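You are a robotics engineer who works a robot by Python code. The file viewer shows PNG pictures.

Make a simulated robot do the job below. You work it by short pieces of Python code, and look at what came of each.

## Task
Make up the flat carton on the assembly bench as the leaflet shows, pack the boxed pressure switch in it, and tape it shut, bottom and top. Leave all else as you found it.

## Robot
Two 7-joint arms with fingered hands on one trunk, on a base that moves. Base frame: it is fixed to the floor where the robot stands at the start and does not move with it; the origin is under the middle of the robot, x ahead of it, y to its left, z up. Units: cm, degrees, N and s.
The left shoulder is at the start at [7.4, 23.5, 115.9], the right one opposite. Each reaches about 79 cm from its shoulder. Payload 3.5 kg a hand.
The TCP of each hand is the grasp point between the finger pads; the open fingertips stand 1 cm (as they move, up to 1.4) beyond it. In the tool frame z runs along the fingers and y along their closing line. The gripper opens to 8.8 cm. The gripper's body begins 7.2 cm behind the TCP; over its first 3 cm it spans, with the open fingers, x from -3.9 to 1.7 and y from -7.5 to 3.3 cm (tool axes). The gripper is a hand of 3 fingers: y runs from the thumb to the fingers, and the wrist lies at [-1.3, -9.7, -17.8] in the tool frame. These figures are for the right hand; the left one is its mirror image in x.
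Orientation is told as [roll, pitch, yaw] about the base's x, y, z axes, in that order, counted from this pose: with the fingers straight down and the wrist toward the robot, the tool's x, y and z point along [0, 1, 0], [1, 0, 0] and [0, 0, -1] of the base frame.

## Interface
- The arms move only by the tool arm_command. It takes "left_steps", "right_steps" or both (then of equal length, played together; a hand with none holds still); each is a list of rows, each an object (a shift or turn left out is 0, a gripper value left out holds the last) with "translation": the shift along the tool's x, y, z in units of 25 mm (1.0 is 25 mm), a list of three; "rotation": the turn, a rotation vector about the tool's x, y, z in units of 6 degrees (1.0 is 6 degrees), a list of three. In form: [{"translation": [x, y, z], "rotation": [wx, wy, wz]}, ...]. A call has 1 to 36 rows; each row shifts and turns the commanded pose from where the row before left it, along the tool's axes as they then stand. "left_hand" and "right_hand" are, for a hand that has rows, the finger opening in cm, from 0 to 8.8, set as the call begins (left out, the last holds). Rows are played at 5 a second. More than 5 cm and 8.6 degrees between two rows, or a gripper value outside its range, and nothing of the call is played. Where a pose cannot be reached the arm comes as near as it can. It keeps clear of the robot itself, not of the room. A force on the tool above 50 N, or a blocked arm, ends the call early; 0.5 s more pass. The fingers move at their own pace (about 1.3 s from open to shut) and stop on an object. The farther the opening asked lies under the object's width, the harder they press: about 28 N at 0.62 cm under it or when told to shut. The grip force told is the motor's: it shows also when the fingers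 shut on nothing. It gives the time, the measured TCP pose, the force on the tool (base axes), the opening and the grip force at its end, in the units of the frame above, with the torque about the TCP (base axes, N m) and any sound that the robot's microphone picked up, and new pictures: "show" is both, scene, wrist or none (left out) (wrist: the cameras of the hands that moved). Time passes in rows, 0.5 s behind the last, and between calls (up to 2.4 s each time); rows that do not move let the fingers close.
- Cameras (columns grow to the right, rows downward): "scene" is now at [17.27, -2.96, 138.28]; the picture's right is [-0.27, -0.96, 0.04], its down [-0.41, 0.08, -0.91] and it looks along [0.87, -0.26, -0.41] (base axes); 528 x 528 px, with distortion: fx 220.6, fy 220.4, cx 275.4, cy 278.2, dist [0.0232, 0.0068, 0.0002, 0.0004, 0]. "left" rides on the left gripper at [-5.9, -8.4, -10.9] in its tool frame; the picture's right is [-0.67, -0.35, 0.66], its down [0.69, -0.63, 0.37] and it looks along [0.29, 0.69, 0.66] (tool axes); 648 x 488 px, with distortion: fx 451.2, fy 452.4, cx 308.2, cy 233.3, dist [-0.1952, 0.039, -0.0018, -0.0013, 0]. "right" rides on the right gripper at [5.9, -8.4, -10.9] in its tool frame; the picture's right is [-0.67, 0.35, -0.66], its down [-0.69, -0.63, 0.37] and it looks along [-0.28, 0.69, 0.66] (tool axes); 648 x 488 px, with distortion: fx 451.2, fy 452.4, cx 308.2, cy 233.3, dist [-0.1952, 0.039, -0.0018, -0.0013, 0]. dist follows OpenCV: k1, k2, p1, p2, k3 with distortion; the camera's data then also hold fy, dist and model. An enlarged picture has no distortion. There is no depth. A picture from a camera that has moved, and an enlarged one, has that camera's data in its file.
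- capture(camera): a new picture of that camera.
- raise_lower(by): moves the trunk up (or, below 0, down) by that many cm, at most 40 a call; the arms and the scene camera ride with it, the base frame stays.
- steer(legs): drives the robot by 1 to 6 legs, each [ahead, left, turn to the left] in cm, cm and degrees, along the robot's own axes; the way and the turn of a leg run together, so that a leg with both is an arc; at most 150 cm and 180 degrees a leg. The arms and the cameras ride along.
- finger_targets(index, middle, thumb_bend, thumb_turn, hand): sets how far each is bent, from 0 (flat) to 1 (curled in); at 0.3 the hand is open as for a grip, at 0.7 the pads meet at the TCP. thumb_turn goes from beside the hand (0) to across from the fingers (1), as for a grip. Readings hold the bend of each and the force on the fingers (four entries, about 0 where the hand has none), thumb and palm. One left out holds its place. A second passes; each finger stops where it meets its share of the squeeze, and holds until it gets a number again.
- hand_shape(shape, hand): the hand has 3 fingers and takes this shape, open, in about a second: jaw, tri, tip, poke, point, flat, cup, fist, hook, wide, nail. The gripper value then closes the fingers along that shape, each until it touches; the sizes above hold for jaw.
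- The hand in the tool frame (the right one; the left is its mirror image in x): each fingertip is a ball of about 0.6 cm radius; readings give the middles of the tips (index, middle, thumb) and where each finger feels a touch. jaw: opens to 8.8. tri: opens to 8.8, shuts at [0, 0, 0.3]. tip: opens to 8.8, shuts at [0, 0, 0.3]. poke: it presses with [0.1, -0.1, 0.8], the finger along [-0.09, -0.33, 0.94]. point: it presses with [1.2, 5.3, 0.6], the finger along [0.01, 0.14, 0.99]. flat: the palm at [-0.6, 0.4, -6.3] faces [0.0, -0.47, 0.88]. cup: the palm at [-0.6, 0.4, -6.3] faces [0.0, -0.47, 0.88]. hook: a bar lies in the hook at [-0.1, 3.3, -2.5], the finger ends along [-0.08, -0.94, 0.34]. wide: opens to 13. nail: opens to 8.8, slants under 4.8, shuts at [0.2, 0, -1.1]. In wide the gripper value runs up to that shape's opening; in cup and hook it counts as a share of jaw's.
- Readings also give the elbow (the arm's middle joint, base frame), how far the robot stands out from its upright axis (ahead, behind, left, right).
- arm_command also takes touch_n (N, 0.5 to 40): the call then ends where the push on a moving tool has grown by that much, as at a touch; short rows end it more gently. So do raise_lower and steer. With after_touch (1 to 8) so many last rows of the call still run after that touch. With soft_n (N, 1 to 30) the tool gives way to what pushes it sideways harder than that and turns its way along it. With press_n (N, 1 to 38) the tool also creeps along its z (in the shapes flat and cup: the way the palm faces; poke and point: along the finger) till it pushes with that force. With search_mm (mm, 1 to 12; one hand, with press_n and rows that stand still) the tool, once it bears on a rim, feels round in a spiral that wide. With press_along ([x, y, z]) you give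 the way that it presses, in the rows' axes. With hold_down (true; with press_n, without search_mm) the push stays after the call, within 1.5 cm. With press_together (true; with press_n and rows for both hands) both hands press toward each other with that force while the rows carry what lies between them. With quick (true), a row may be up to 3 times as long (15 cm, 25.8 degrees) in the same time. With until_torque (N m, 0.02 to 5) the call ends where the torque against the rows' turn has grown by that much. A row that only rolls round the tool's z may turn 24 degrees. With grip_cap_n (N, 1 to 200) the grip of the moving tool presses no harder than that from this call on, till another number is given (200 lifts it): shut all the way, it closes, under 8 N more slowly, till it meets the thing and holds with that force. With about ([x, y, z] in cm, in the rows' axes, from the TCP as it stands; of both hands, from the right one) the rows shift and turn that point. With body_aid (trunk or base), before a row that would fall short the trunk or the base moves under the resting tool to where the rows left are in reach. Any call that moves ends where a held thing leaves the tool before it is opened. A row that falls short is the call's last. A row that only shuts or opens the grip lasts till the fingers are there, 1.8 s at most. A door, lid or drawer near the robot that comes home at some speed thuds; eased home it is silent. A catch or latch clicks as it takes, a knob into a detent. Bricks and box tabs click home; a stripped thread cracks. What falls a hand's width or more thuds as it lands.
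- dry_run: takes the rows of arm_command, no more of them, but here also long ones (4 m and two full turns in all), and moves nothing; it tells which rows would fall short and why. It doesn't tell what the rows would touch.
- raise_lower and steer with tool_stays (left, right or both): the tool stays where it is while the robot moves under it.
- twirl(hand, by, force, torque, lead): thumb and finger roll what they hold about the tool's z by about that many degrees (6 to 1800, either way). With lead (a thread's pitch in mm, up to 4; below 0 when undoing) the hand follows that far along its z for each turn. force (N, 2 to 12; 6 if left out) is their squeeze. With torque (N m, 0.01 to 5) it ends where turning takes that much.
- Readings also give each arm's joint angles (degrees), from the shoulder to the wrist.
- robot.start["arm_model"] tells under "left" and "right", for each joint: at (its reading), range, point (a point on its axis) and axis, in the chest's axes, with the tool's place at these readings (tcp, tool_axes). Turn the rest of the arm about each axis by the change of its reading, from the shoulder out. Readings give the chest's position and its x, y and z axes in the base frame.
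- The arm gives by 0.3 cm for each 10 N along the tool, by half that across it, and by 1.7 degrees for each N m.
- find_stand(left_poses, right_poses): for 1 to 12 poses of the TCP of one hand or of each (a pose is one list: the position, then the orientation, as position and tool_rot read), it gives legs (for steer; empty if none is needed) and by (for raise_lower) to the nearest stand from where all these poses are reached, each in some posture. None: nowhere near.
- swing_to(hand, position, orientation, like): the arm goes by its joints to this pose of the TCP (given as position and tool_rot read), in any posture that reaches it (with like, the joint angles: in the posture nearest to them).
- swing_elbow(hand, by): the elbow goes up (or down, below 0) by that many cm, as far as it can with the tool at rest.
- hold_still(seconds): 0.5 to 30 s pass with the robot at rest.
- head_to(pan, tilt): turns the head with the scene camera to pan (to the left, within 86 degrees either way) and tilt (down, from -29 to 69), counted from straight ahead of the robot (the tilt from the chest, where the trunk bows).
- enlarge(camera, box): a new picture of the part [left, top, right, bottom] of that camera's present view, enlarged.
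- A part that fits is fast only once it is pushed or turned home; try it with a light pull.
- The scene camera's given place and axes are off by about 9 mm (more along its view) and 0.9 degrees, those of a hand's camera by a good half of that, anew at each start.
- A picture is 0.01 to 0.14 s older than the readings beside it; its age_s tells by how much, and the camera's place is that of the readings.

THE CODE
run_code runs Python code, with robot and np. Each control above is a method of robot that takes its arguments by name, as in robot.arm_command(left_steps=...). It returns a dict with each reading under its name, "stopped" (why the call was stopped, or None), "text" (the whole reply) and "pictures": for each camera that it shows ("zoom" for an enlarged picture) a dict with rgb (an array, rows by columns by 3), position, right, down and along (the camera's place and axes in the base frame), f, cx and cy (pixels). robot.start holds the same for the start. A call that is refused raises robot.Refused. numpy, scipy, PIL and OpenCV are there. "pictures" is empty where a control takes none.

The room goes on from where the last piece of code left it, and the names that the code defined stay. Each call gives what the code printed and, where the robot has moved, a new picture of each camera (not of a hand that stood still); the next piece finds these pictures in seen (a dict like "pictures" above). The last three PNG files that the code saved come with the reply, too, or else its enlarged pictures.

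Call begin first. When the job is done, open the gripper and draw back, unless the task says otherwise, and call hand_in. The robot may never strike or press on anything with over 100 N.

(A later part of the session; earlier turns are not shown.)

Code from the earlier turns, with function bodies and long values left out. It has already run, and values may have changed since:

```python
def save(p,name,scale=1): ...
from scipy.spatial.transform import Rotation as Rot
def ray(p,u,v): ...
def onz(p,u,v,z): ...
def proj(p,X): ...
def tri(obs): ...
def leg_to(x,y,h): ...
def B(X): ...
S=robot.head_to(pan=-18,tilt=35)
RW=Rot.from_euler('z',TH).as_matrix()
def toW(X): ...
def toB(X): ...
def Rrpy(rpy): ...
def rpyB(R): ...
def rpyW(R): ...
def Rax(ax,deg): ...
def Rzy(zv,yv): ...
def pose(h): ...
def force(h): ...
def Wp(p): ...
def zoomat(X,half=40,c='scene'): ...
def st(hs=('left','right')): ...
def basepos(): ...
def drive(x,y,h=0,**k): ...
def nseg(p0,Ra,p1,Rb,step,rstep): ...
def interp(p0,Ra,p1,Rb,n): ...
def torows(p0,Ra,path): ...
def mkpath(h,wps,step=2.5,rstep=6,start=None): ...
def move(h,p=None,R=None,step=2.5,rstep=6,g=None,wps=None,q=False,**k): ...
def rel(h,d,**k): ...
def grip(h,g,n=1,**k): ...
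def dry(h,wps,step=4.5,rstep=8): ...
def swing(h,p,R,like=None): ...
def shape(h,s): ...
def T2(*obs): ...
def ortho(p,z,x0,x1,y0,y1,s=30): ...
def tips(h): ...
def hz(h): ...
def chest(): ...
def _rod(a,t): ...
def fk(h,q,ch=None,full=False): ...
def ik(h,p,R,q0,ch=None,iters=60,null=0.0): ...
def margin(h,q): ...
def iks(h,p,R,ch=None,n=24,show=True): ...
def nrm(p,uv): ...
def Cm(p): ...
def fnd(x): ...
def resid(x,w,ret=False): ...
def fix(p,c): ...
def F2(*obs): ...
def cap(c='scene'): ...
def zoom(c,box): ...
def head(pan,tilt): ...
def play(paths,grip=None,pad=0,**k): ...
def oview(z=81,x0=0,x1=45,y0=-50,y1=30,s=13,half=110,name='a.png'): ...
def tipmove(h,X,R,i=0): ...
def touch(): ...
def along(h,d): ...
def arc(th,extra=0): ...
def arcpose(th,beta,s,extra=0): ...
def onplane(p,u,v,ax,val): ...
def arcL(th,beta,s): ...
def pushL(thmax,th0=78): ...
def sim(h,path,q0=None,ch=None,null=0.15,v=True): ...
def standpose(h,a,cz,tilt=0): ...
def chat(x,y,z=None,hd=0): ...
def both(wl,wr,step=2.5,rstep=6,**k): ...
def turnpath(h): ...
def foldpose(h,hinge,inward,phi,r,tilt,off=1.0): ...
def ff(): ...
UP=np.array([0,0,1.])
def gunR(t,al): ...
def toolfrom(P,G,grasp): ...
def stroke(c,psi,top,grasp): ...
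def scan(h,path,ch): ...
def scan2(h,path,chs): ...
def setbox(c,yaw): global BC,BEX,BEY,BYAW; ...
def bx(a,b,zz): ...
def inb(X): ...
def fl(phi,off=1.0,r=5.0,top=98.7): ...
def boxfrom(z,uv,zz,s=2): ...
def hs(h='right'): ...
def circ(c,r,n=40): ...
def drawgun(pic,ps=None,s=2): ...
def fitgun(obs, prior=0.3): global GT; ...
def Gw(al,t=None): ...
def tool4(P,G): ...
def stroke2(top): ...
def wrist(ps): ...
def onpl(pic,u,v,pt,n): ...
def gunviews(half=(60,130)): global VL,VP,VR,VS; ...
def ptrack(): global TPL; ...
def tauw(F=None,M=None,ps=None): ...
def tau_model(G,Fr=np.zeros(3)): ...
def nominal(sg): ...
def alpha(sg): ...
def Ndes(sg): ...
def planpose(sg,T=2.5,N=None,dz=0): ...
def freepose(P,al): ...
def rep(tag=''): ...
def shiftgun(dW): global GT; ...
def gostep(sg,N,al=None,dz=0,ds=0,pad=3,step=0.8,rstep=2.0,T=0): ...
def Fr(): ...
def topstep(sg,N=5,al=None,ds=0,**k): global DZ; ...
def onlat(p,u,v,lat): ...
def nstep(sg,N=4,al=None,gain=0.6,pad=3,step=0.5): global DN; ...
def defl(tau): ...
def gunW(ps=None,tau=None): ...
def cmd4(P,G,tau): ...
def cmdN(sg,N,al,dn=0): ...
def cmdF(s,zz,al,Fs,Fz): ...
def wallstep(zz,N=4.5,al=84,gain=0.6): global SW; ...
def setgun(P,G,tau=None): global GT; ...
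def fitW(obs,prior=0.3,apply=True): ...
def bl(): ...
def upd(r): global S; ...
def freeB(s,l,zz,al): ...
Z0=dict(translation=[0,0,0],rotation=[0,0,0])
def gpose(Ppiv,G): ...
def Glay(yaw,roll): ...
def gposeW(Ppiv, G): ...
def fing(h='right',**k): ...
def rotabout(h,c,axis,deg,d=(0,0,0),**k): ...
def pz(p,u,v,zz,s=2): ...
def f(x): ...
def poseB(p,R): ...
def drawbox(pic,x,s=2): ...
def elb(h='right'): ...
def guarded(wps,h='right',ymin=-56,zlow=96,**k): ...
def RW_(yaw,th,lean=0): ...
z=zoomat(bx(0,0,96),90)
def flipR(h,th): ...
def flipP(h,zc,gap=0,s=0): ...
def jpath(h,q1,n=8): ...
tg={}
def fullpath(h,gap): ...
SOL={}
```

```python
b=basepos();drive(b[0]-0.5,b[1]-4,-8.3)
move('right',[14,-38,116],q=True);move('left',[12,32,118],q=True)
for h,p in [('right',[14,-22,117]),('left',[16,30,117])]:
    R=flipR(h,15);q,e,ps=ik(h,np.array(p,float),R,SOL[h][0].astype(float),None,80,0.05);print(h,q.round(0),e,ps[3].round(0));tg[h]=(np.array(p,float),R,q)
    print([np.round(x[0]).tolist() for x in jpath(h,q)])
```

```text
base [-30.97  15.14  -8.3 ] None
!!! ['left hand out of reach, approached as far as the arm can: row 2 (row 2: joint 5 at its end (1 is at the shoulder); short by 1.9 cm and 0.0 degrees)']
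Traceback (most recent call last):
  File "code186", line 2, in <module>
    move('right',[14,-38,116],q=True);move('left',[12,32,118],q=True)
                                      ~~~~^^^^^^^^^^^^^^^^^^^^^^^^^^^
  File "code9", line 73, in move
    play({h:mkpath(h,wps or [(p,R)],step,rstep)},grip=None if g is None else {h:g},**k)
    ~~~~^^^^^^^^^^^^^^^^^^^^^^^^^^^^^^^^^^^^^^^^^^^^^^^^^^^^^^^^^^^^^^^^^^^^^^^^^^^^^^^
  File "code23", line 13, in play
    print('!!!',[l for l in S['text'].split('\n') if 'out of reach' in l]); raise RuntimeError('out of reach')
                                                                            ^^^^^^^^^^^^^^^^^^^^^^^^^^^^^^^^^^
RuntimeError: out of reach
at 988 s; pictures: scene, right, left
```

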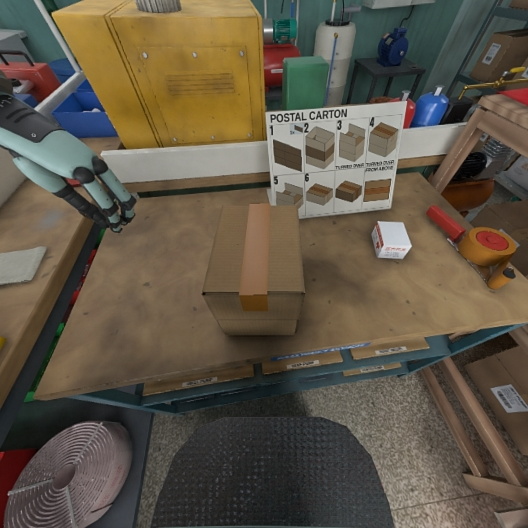

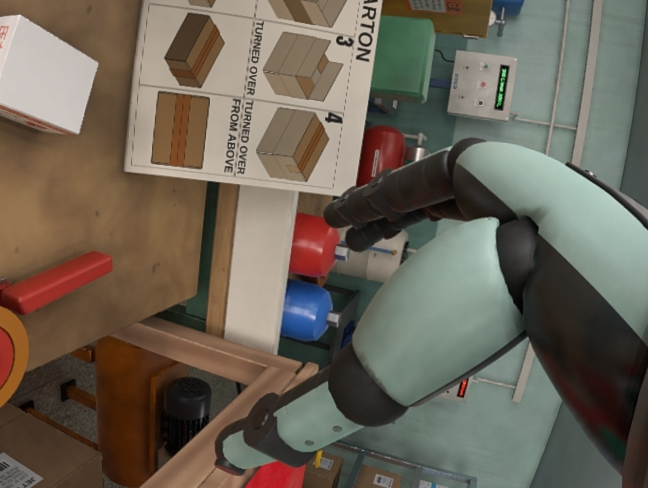

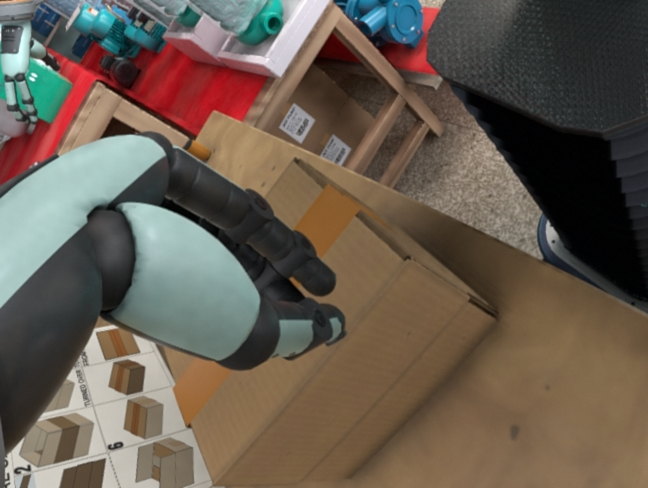

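```python
st()
for h,p in [('right',[14,-22,116]),('left',[16,28,114])]:
    R=flipR(h,15);q,e,ps=ik(h,np.array(p,float),R,SOL[h][0].astype(float),None,80,0.05);print(h,q.round(0),e,ps[3].round(0),S[h+'_joint angles']);tg[h]=(np.array(p,float),R,q)
    print([np.round(x[0]).tolist() for x in jpath(h,q)])
```

```text
left p [  9.86  29.22 112.5 ] rpy [  -0.1    0.2 -107.8] F [ 0.35 -0.22 -0.7 ] M [ 0.04 -0.    0.03] w 0.36 gf 0.0 elb [  1.  59. 115.]
right p [ 14.29 -37.67 116.05] rpy [-42.1  -0.1  32.8] F [ 0.35  0.09 -0.7 ] M [0.   0.01 0.  ] w 8.2 gf 0.1 elb [-28. -38. 125.]
right [ 130.   40. -147.   20. -119.  164. -172.] 38.8494232087413 [ -1. -18. 130.] [20.5, 112.6, 4.4, 104.6, 107.8, -57.5, -11.9]
[[14.0, -38.0, 116.0], [21.0, -48.0, 119.0], [27.0, -48.0, 119.0], [32.0, -38.0, 115.0], [31.0, -25.0, 108.0], [26.0, -22.0, 102.0], [22.0, -26.0, 106.0], [20.0, -27.0, 121.0]]
left [ 72.  72. -49.  83. -54. 126. -50.] 0.0014763355685013285 [  3.  58. 114.] [70.6, 74.9, -23.2, 113.2, 164.2, -111.3, 1.4]
[[9.0, 29.0, 113.0], [20.0, 25.0, 115.0], [30.0, 24.0, 120.0], [35.0, 26.0, 128.0], [33.0, 26.0, 133.0], [26.0, 24.0, 131.0], [20.0, 24.0, 123.0], [16.0, 28.0, 114.0]]
at 988 s; pictures: none, as the robot has not moved
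```

```python
h='right';p=np.array([10.3,-10.6,114]);R=flipR(h,15);q,e,ps=ik(h,p,R,tg['left'][2].copy(),None,80,0.05);print(q.round(0),e);tg[h]=(p,R,q)
jp=[x[0] for x in jpath(h,q,12)];print([np.round(x).tolist() for x in jp])
swing('left',*tg['left'][:2],like=tg['left'][2]);print(S['left_joint angles'])
if e<0.1 and min(x[2] for x in jp)>104:
    swing('right',*tg['right'][:2],like=tg['right'][2]);print(S['right_joint angles'])
```

```text
[ 73.  73. -51.  83. -53. 125. -50.] 0.0014231144625837947
[[14.0, -38.0, 116.0], [17.0, -39.0, 120.0], [20.0, -40.0, 123.0], [22.0, -38.0, 126.0], [23.0, -36.0, 129.0], [23.0, -32.0, 130.0], [22.0, -27.0, 129.0], [20.0, -22.0, 128.0], [18.0, -18.0, 125.0], [15.0, -14.0, 121.0], [13.0, -12.0, 117.0], [10.0, -11.0, 114.0]]
left p [ 16.    28.01 114.05] rpy [ 90.   14.9 171.6] F [0.13 0.38 0.2 ] M [-0.   -0.03  0.01] w 0.35 gf 0.3 elb [  2.  58. 114.]
[71.0, 73.1, -48.3, 84.4, -53.3, 125.3, -48.8]
right p [ 10.43 -10.74 114.09] rpy [-90.1  14.8 171.8] F [-0.28  0.1   0.5 ] M [ 0.06  0.04 -0.02] w 8.2 gf 0.1 elb [-11. -36. 113.]
[69.6, 71.7, -46.7, 84.3, -54.6, 125.3, -48.2]
at 998 s; pictures: scene, right, left
```

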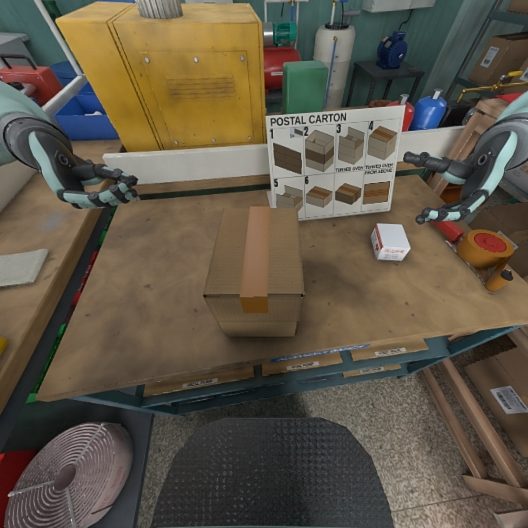

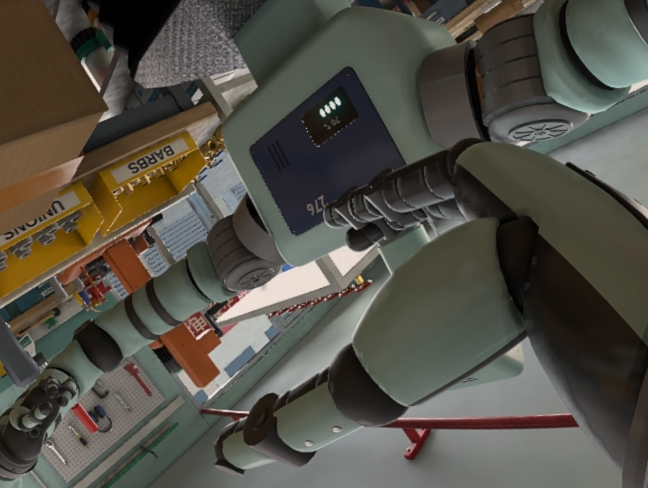

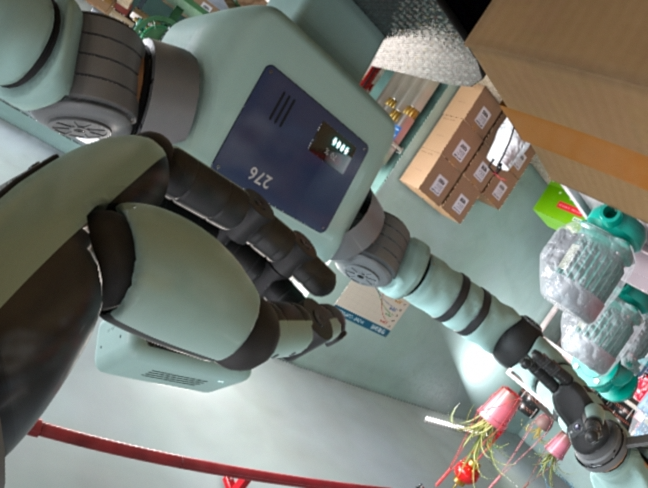

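```python
both([(flipP('left',100,4),flipR('left',0)),(flipP('left',92.5,1.5),flipR('left',-5))],[(flipP('right',100,4),flipR('right',0)),(flipP('right',92.5,1.5),flipR('right',-5))],step=2,grip={'left':4.5,'right':4.5},pad=2)
print(inb(tips('left')),inb(tips('right')),S['left_joint angles'],S['right_joint angles'])
save(zoomat(bx(0,0,94),130),'a.png',2)
```

```text
left p [18.83 22.39 92.51] rpy [ 89.7  -4.7 171.6] F [-0.57  0.2  -0.8 ] M [-0.02 -0.03  0.  ] w 4.34 gf 0.0 elb [  5.  50. 102.]
right p [15.71  0.63 92.35] rpy [-89.7  -4.9 171.4] F [ 0.04  0.73 -0.3 ] M [0.01 0.02 0.01] w 4.51 gf 0.0 elb [ -4. -26. 102.]
[[-2.76 10.65 92.17]
 [-2.77 10.77 93.6 ]
 [ 2.94 10.81 92.28]] [[ -2.77 -10.63  92.07]
 [ -2.67 -10.57  93.5 ]
 [  3.04 -10.74  92.09]] [61.6, 47.2, -60.8, 57.7, -67.1, 134.4, -62.8] [63.7, 41.4, -62.3, 60.5, -58.1, 119.8, -51.8]
at 1004 s; pictures: scene, right, left, a.png
```

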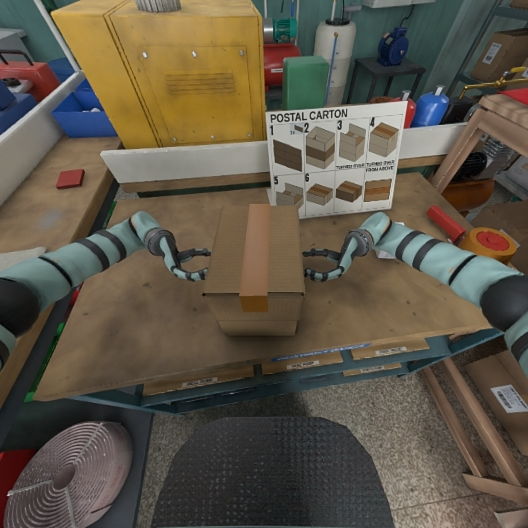

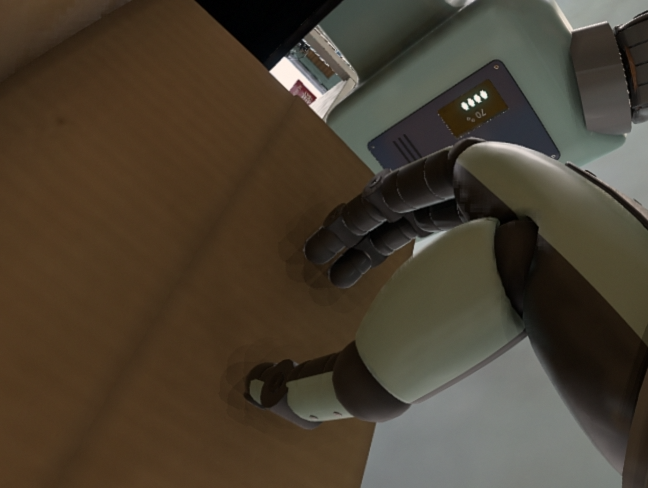

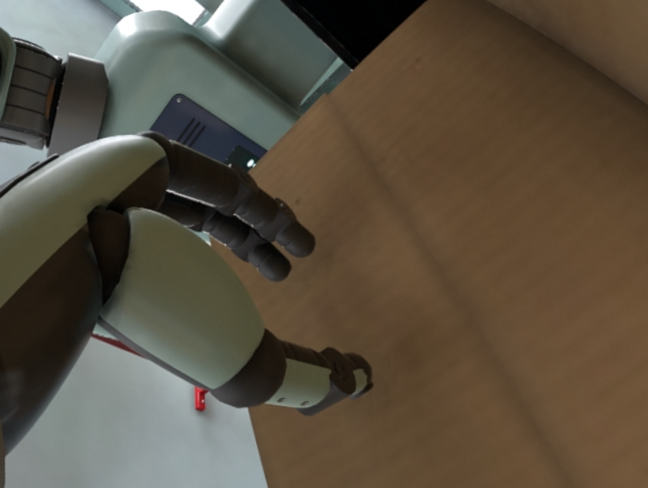

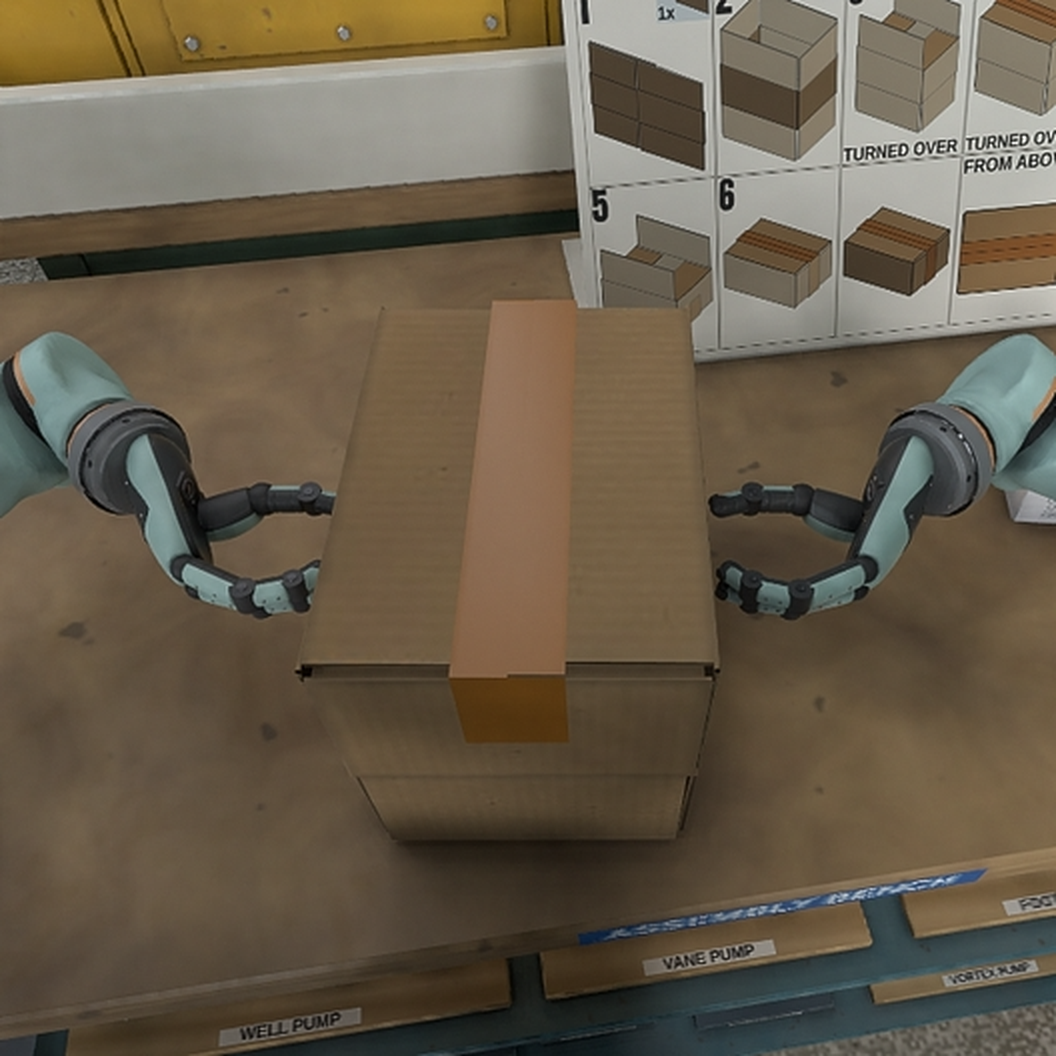

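```python
both([(flipP('left',92.4,0.1),flipR('left',-5))],[(flipP('right',92.4,0.1),flipR('right',-5))],step=0.5,pad=1)
upd(robot.arm_command(left_steps=[Z0]*8,right_steps=[Z0]*8,press_n=11,press_together=True));st();print(S['left_finger forces'],S['right_finger forces'],inb(pose('left')[0]),inb(pose('right')[0]))
def carry(d=(0,0,0),dth=0,step=1.5,rstep=5,N=11,pad=0,**k):
    P={}
    n=int(max(1,np.ceil(np.linalg.norm(d)/step),np.ceil(abs(dth)/rstep)))
    ax=pose('left')[0]-pose('right')[0];ax/=np.linalg.norm(ax)
    for h in ['left','right']:
        p,R=pose(h);P[h]=[(p+np.array(d,float)*f_,Rot.from_rotvec(-np.radians(dth*f_)*ax).as_matrix()@R) for f_ in np.arange(1,n+1)/n]
    play(P,pad=pad,press_n=N,press_together=True,**k);st();print(S['left_finger forces'],S['right_finger forces'],'span',np.linalg.norm(pose('left')[0]-pose('right')[0]).round(2))
carry((0,0,2),step=0.7,pad=3)
save(zoomat(bx(0,0,94),130),'a.png',2)
```

```text
left p [18.51 21.14 92.37] rpy [ 90.5  -5.3 171.5] F [ 1.83  3.18 -0.4 ] M [ 0.01 -0.01 -0.11] w 4.34 gf 0.1 elb [  6.  49. 102.]
right p [15.59  1.64 92.51] rpy [-90.3  -4.9 171.6] F [-0.53 -2.15 -0.8 ] M [-0.01 -0.02  0.12] w 4.48 gf 0.1 elb [ -4. -26. 101.]
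left p [18.49 21.11 92.36] rpy [ 90.4  -5.3 171.6] F [0.95 9.51 0.8 ] M [-0.03 -0.01 -0.21] w 4.45 gf 0.0 elb [  6.  49. 102.]
right p [15.55  1.63 92.53] rpy [-90.   -4.9 171.8] F [-0.88 -9.32  0.  ] M [ 0.05 -0.02 -0.01] w 4.54 gf 0.1 elb [ -4. -26. 101.]
[2.2, 5.8, 0.0, 0.0, 1.2, 0.0] [0.1, 5.1, 0.0, 0.0, 3.6, 0.0] [-0.11  9.76 92.36] [-0.18 -9.95 92.53]
left p [18.46 21.07 94.38] rpy [ 90.4  -5.3 171.6] F [ 1.72 10.83 -1.4 ] M [-0.06 -0.04 -0.26] w 4.44 gf 0.0 elb [  5.  50. 102.]
right p [15.68  1.63 94.41] rpy [-89.9  -5.  171.8] F [-1.04 -9.16 -1.1 ] M [ 0.01 -0.03  0.15] w 4.61 gf 0.0 elb [ -4. -26. 102.]
[2.2, 7.6, 0.0, 0.1, 0.4, 0.0] [4.9, 3.6, 0.1, 0.0, 1.8, 0.0] span 19.63
at 1009 s; pictures: scene, right, left, a.png
```

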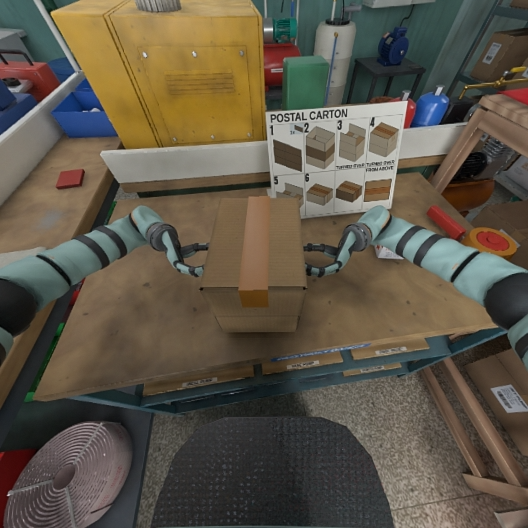

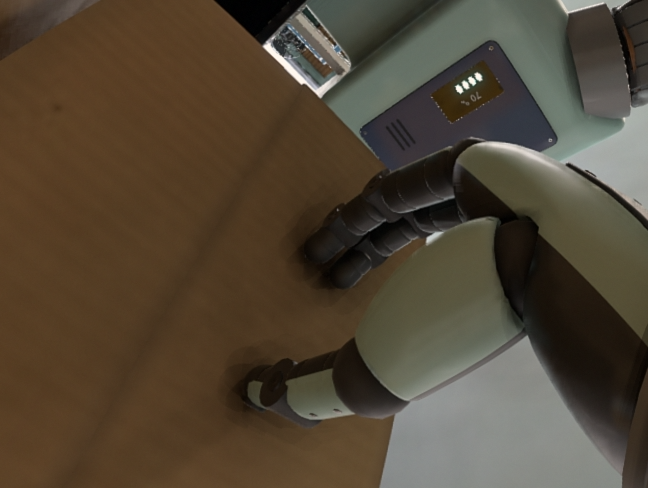

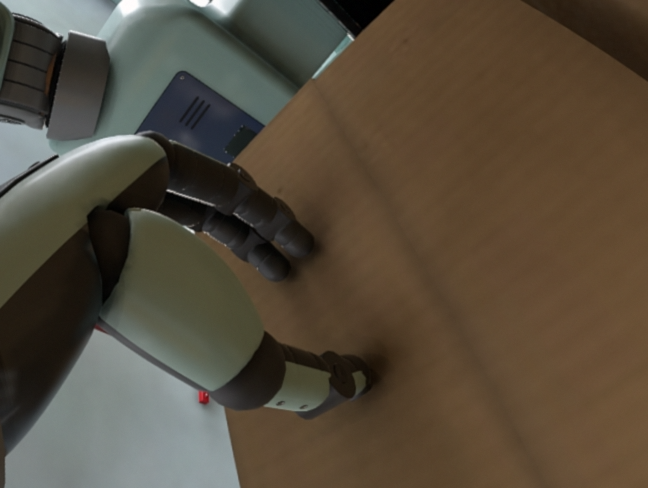

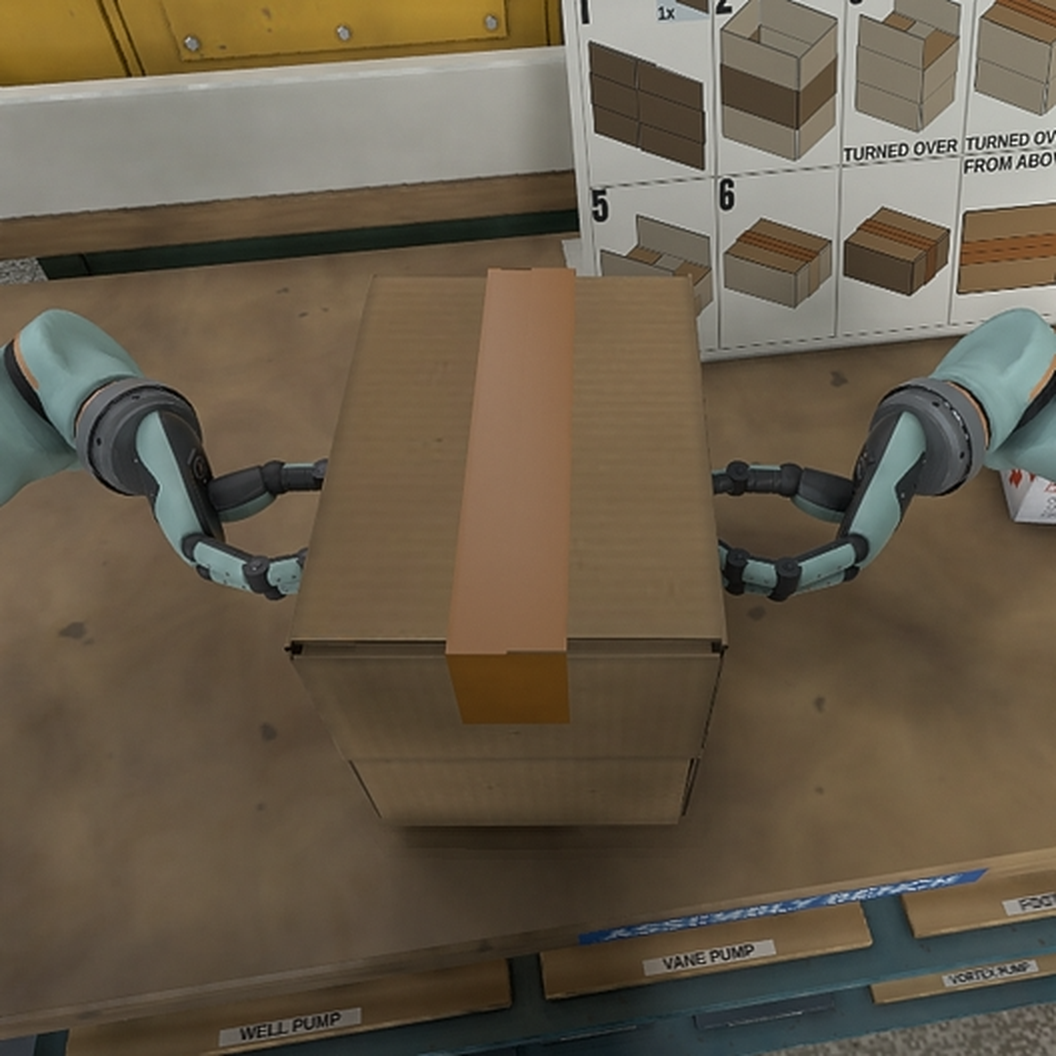

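```python
def balance(N=12,gain=3.0):
    P={}
    for h in ['left','right']:
        p,R=pose(h);M=RW.T@np.array(S[h+'_moment']);a=R[:,0]*(M@R[:,0])*gain
        P[h]=[(p,Rot.from_rotvec(np.radians(a)).as_matrix()@R)]
    play(P,pad=3,press_n=N,press_together=True);print(S['left_finger forces'],S['right_finger forces'])
balance()
carry((0,-1.5,6.3),step=1.2,N=12,pad=1)
carry(dth=45,N=12,pad=1)
save(zoomat(bx(0,0,98),150),'a.png',2)
```

```text
[1.8, 1.7, 0.0, 0.1, 9.2, 0.1] [0.0, 4.9, 0.1, 0.0, 7.8, 0.1]
left p [ 18.43  19.61 100.6 ] rpy [ 90.1  -5.5 171.2] F [ 1.86 11.84 -1.1 ] M [ 0.02 -0.03  0.09] w 4.56 gf 0.1 elb [  6.  50. 104.]
right p [ 15.69   0.19 100.8 ] rpy [-90.   -5.2 172.1] F [ -2.65 -11.99   0.7 ] M [ 0.08  0.04 -0.02] w 4.71 gf 0.0 elb [ -4. -28. 105.]
[2.5, 3.1, 0.0, 0.0, 6.9, 0.0] [0.1, 6.6, 0.0, 0.0, 5.9, 0.0] span 19.61
left p [ 18.44  19.57 100.63] rpy [ 89.7  39.7 171.4] F [ 0.45 10.53  0.5 ] M [ 0.06  0.01 -0.19] w 5.06 gf 0.0 elb [  4.  54. 107.]
right p [ 15.6    0.22 100.88] rpy [-90.2  40.  172.2] F [ -1.34 -11.28   0.1 ] M [ 0.09 -0.03 -0.11] w 4.33 gf 0.0 elb [ -6. -31. 107.]
[0.8, 7.9, 0.0, 0.1, 1.8, 0.1] [0.6, 3.0, 0.0, 0.0, 6.7, 0.0] span 19.57
at 1015 s; pictures: scene, right, left, a.png
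```

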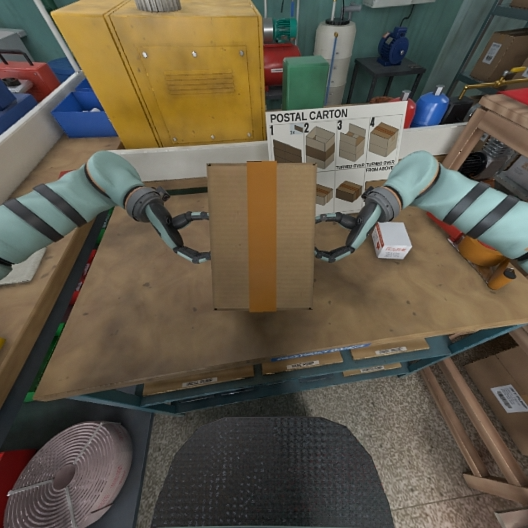

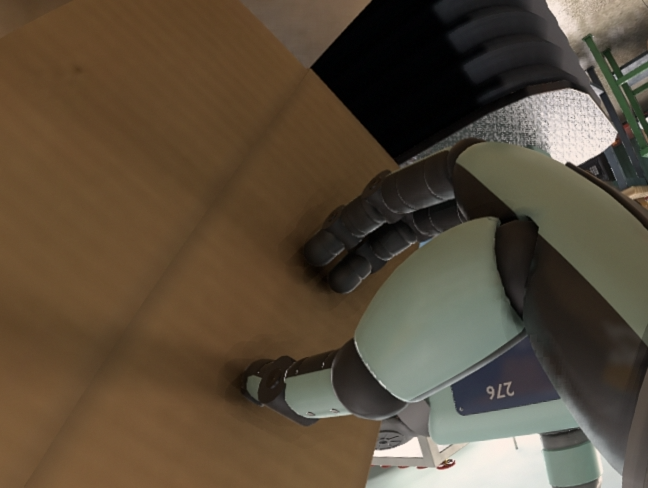

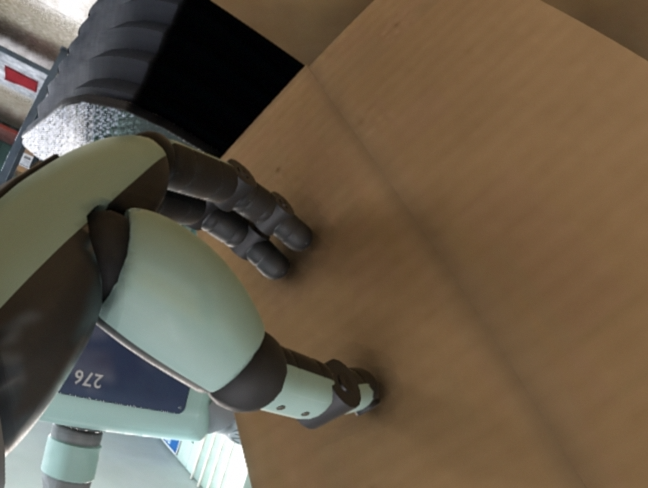

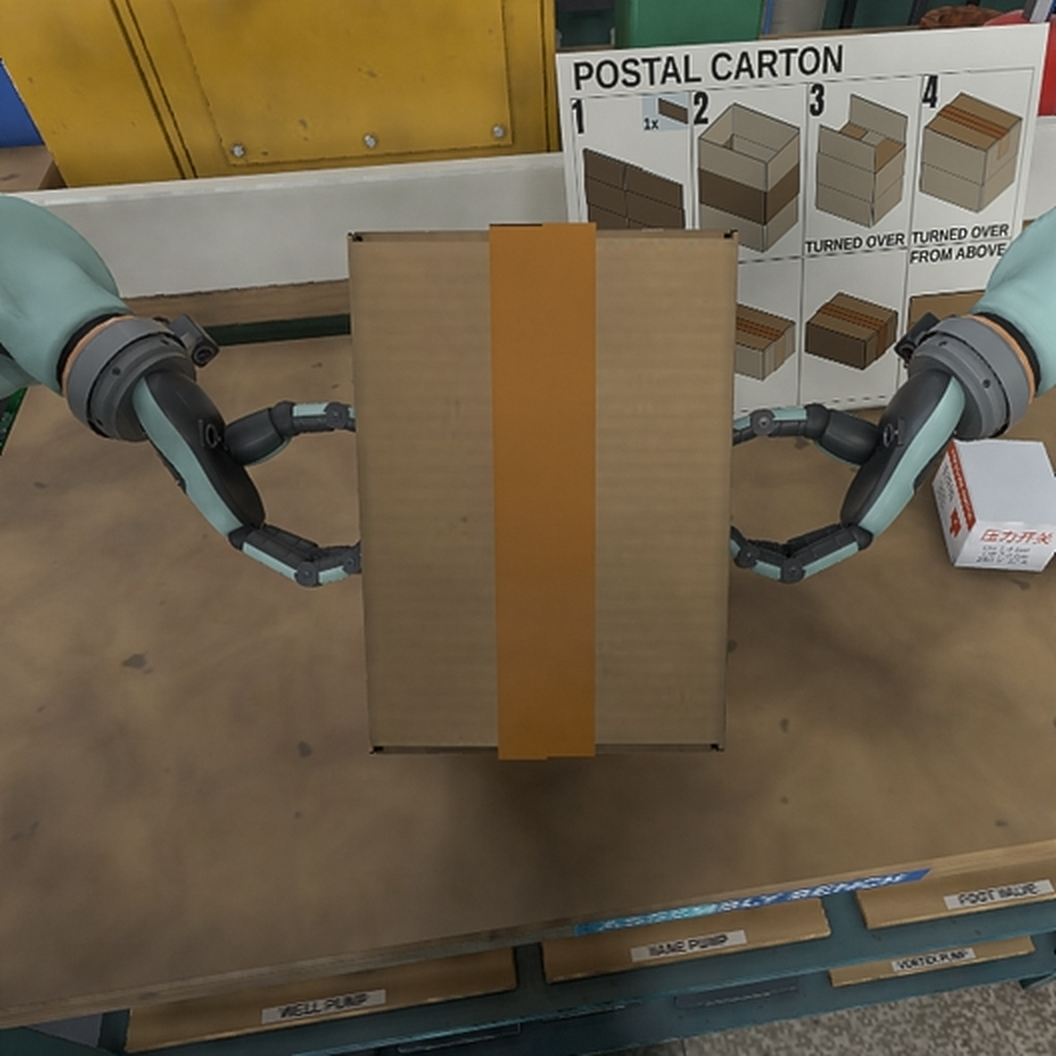

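```python
carry(dth=45,N=12,pad=1);print(S['left_joint angles'],S['right_joint angles'])
a=cap('left')
if S['left_gripper_width']<6.3:
    carry(dth=45,N=12,pad=1);print(S['left_joint angles'],S['right_joint angles'])
save(zoomat(bx(0,0,98),150),'a.png',2)
```

```text
left p [ 18.65  19.62 100.75] rpy [ 93.9  84.7 176.2] F [ 1.89 12.25  0.7 ] M [-0.28 -0.    0.02] w 4.19 gf 0.1 elb [  1.  58. 107.]
right p [ 15.57   0.19 100.89] rpy [ -78.5   84.9 -176. ] F [ -1.48 -12.6   -2.  ] M [ 0.09  0.   -0.08] w 4.43 gf 0.1 elb [-10. -35. 108.]
[0.1, 1.5, 0.1, 0.1, 10.7, 0.0] [4.9, 0.0, 0.0, 0.0, 7.3, 0.1] span 19.67
[54.1, 66.7, -38.0, 105.8, -80.1, 75.2, -69.8] [61.4, 63.9, -45.5, 106.1, -80.7, 71.4, -65.0]
left p [ 18.59  19.75 100.58] rpy [-91.4  50.6  -9. ] F [ 1.55 12.48 -1.6 ] M [ 0.11  0.06 -0.01] w 4.56 gf 0.0 elb [ -4.  61. 105.]
right p [ 15.68   0.18 100.75] rpy [ 87.2  50.  -10.2] F [ -2.21 -12.88   0.5 ] M [ 0.15 -0.04  0.03] w 4.77 gf 0.1 elb [-15. -36. 106.]
[0.1, 6.7, 0.0, 0.1, 6.1, 0.1] [4.0, 0.1, 0.0, 0.1, 8.6, 0.1] span 19.78
[38.8, 69.2, -30.3, 120.2, -95.0, 42.6, -79.8] [50.1, 68.7, -42.0, 121.9, -104.7, 39.6, -66.5]
at 1020 s; pictures: scene, right, left, a.png
```

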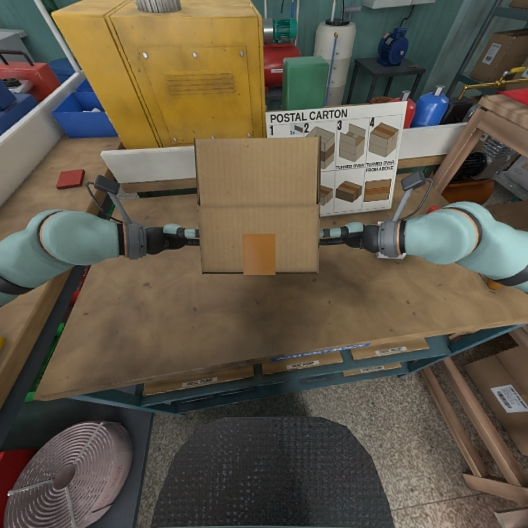

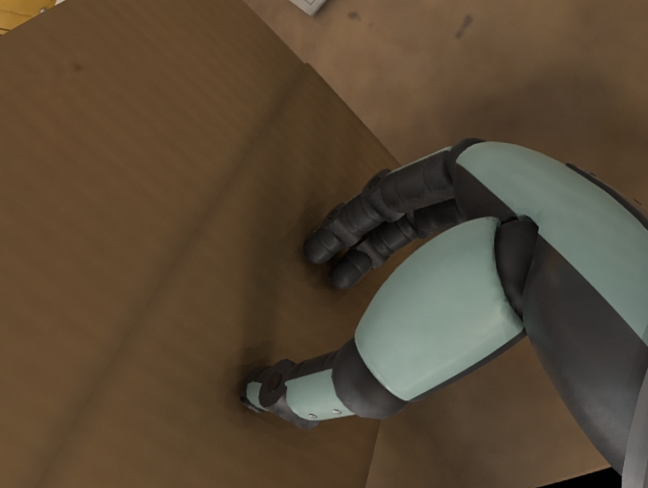

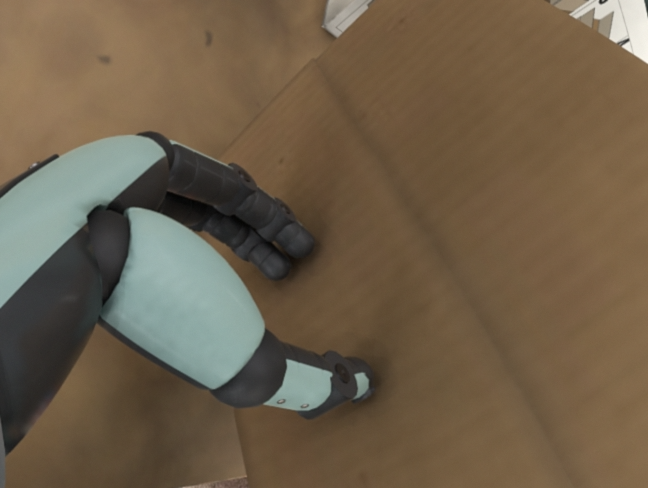

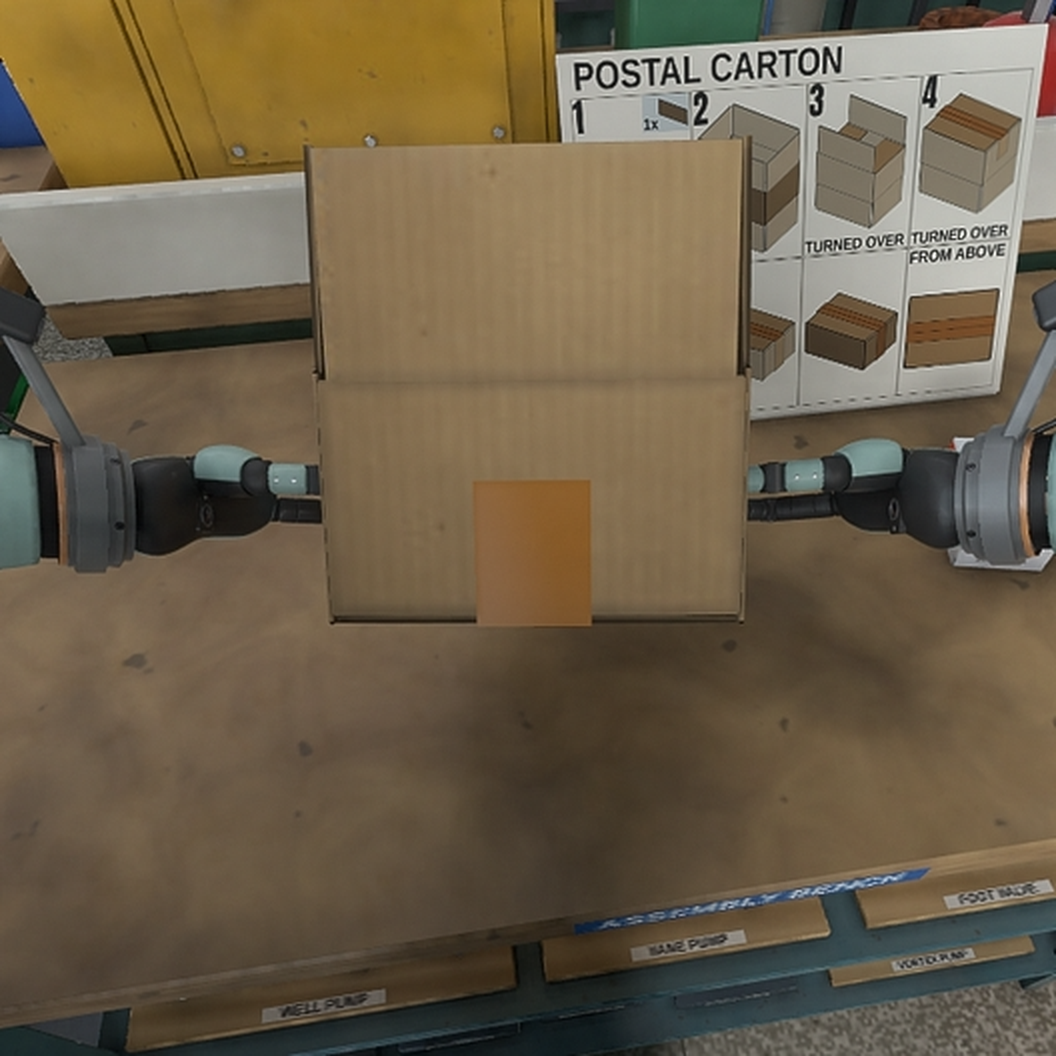

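```python
carry((1,-2,-4),dth=45,N=12,pad=2);print(S['left_joint angles'],S['right_joint angles'])
for h in ['left','right']:
    p,R=pose(h);o=sim(h,mkpath(h,[(np.r_[p[:2],86.7],R)]));print('wrist',np.r_[p[:2],86.7]+R@[1.3 if h=='left' else -1.3,-9.7,-17.8])
z=zoomat(bx(0,0,98),150);save(z,'a.png',2)
```

```text
left p [19.57 17.68 96.74] rpy [-91.2   5.3  -8.3] F [ 1.42  9.66 -1.3 ] M [ 0.1  -0.04  0.14] w 4.35 gf 0.0 elb [-7. 58. 95.]
right p [16.55 -1.74 96.82] rpy [88.2  5.  -9.3] F [ -0.83 -10.4    0.1 ] M [ 0.05  0.   -0.23] w 4.46 gf 0.0 elb [-18. -36. 100.]
[0.1, 7.8, 0.0, 0.0, 2.2, 0.1] [7.4, 1.0, 0.0, 0.1, 1.7, 0.0] span 19.66
[25.6, 52.7, -29.3, 114.0, -81.7, 13.7, -136.3] [34.5, 62.9, -42.9, 116.4, -126.4, 0.8, -79.4]
left worst err 0.01 min margin 0 end q [  15.   30.  -17.   98.  -81.   35. -172.] elbow [-13.  51.  86.]
wrist [12.42 36.68 85.93]
right worst err 0.0 min margin 30 end q [  47.   61.  -73.  102. -104.  -27.  -89.] elbow [-14. -34. 101.]
wrist [  4.07 -17.77  86.81]
at 1023 s; pictures: scene, right, left, a.png
```

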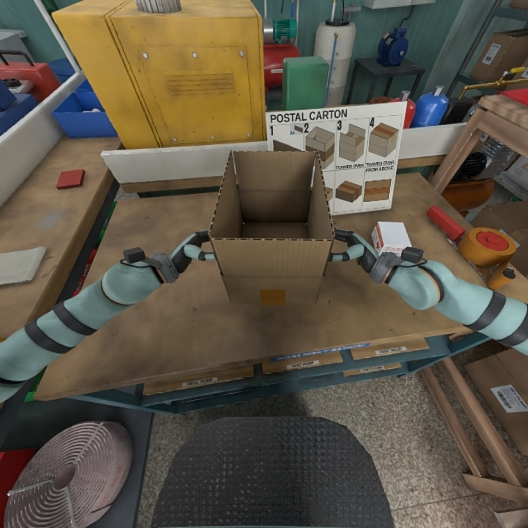

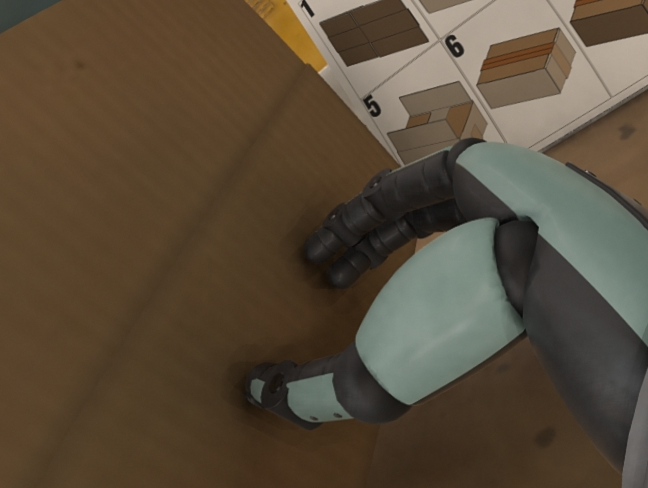

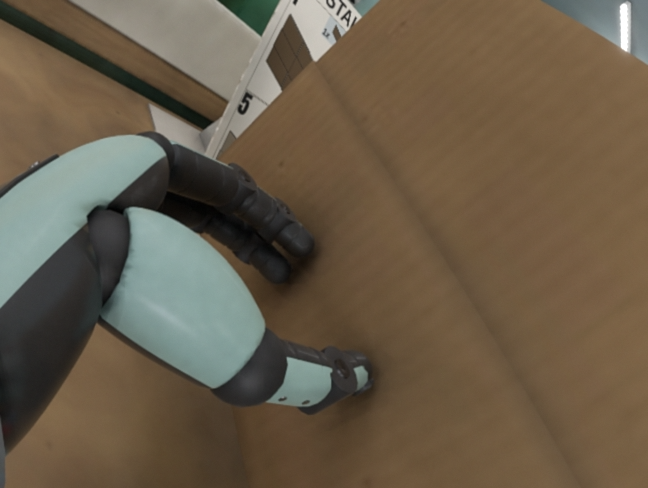

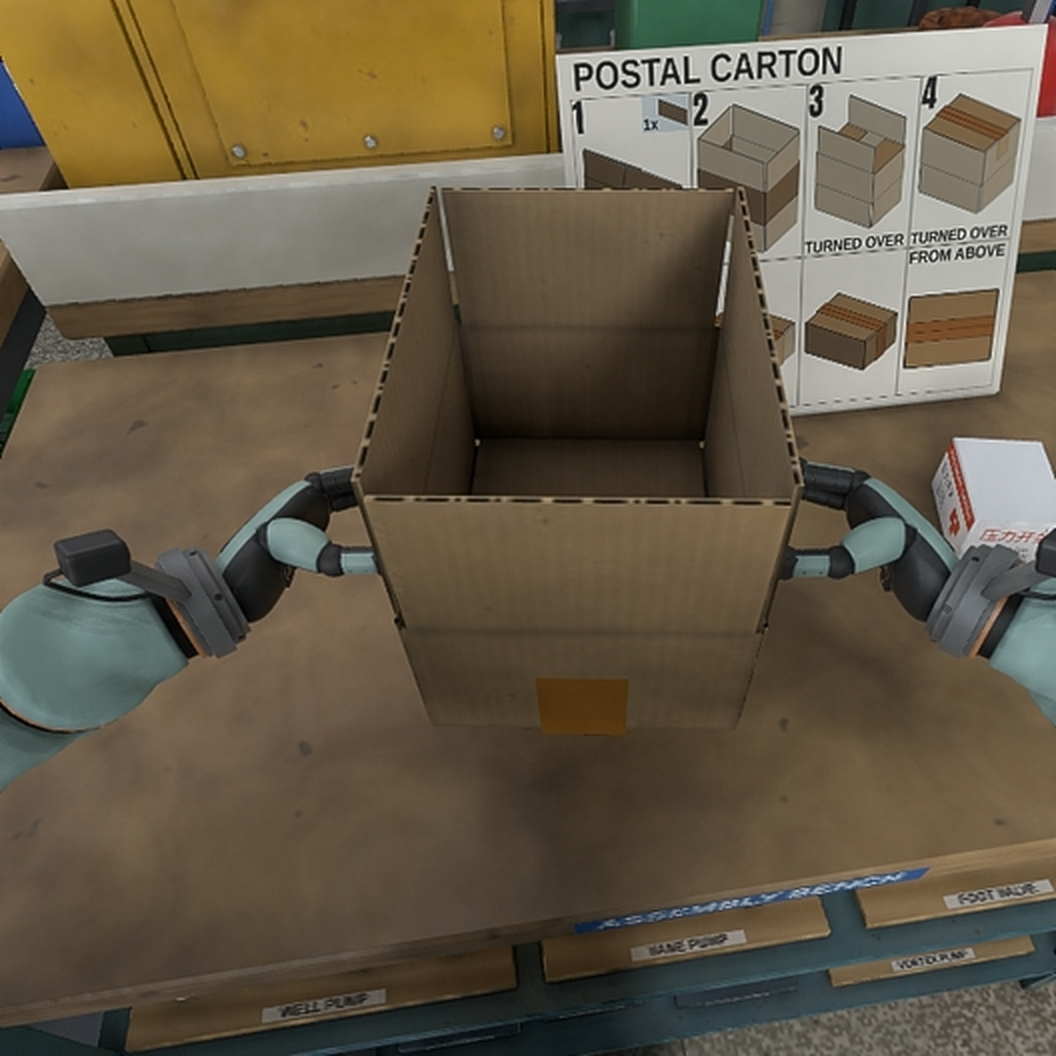

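```python
upd(robot.swing_elbow(hand='left',by=9));st();print(S['left_joint angles'],S['left_finger forces'],S['right_finger forces'])
def lowerpaths(dz,tilt,n):
    P={}
    for h,sg_ in [('left',1),('right',-1)]:
        p,R=pose(h);c=p+R@[0,0,0.9];out=[]
        for f_ in np.arange(1,n+1)/n:
            Q=Rot.from_rotvec(np.radians(sg_*tilt*f_)*BEX).as_matrix();out.append((c+Q@(p-c)+UP*dz*f_,Q@R))
        P[h]=out
    return P
P=lowerpaths(-10,10,10)
for h in P: o=sim(h,P[h]);p,R=P[h][-1];print('wrist',p+R@[1.3 if h=='left' else -1.3,-9.7,-17.8])
print(robot.dry_run(**{h+'_steps':torows(*pose(h),P[h]) for h in P})['text'])
```

```text
left p [19.54 17.71 96.74] rpy [-91.2   5.4  -8.7] F [ 1.76 11.87 -0.6 ] M [ 0.02  0.02 -0.16] w 4.33 gf 0.1 elb [-5. 60. 98.]
right p [16.65 -1.83 96.77] rpy [88.3  5.  -9.1] F [ -2.14 -11.43   0.  ] M [ 0.05 -0.05  0.07] w 4.49 gf 0.0 elb [-18. -36. 101.]
[31.0, 59.4, -38.4, 114.1, -42.5, 5.4, -166.6] [0.0, 4.4, 0.0, 0.0, 7.5, 0.0] [4.9, 0.3, 0.0, 0.0, 6.6, 0.1]
left worst err 0.02 min margin 18 end q [  22.   45.  -31.  104.  -84.   21. -154.] elbow [-9. 56. 92.]
wrist [12.5  36.61 89.25]
right worst err 0.01 min margin 30 end q [  42.   62.  -63.  107.  -97.   -9. -112.] elbow [-16. -35. 101.]
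wrist [  4.26 -17.6   90.08]
every row is in reach
left fingertips at the last pose, as now bent (base frame): [[212.5, -20.5, 87.1], [212.2, -20.3, 85.7], [207.0, -21.5, 87.1]]
right fingertips at the last pose, as now bent (base frame): [[215.8, -38.4, 87.1], [215.7, -38.7, 85.8], [210.2, -39.4, 87.1]]
at 1024 s; pictures: scene
```

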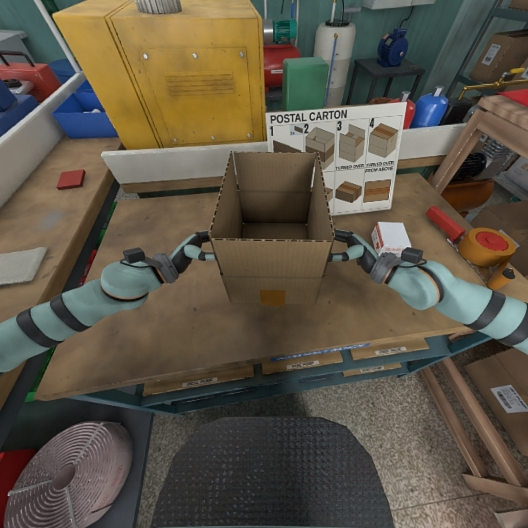

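```python
head(60,50);a=cap('scene');save(a,'a.png',2);print(proj(a,elb('left'))*2)
```

```text
[[466.58 454.61]]
at 1025 s; pictures: scene, a.png
```

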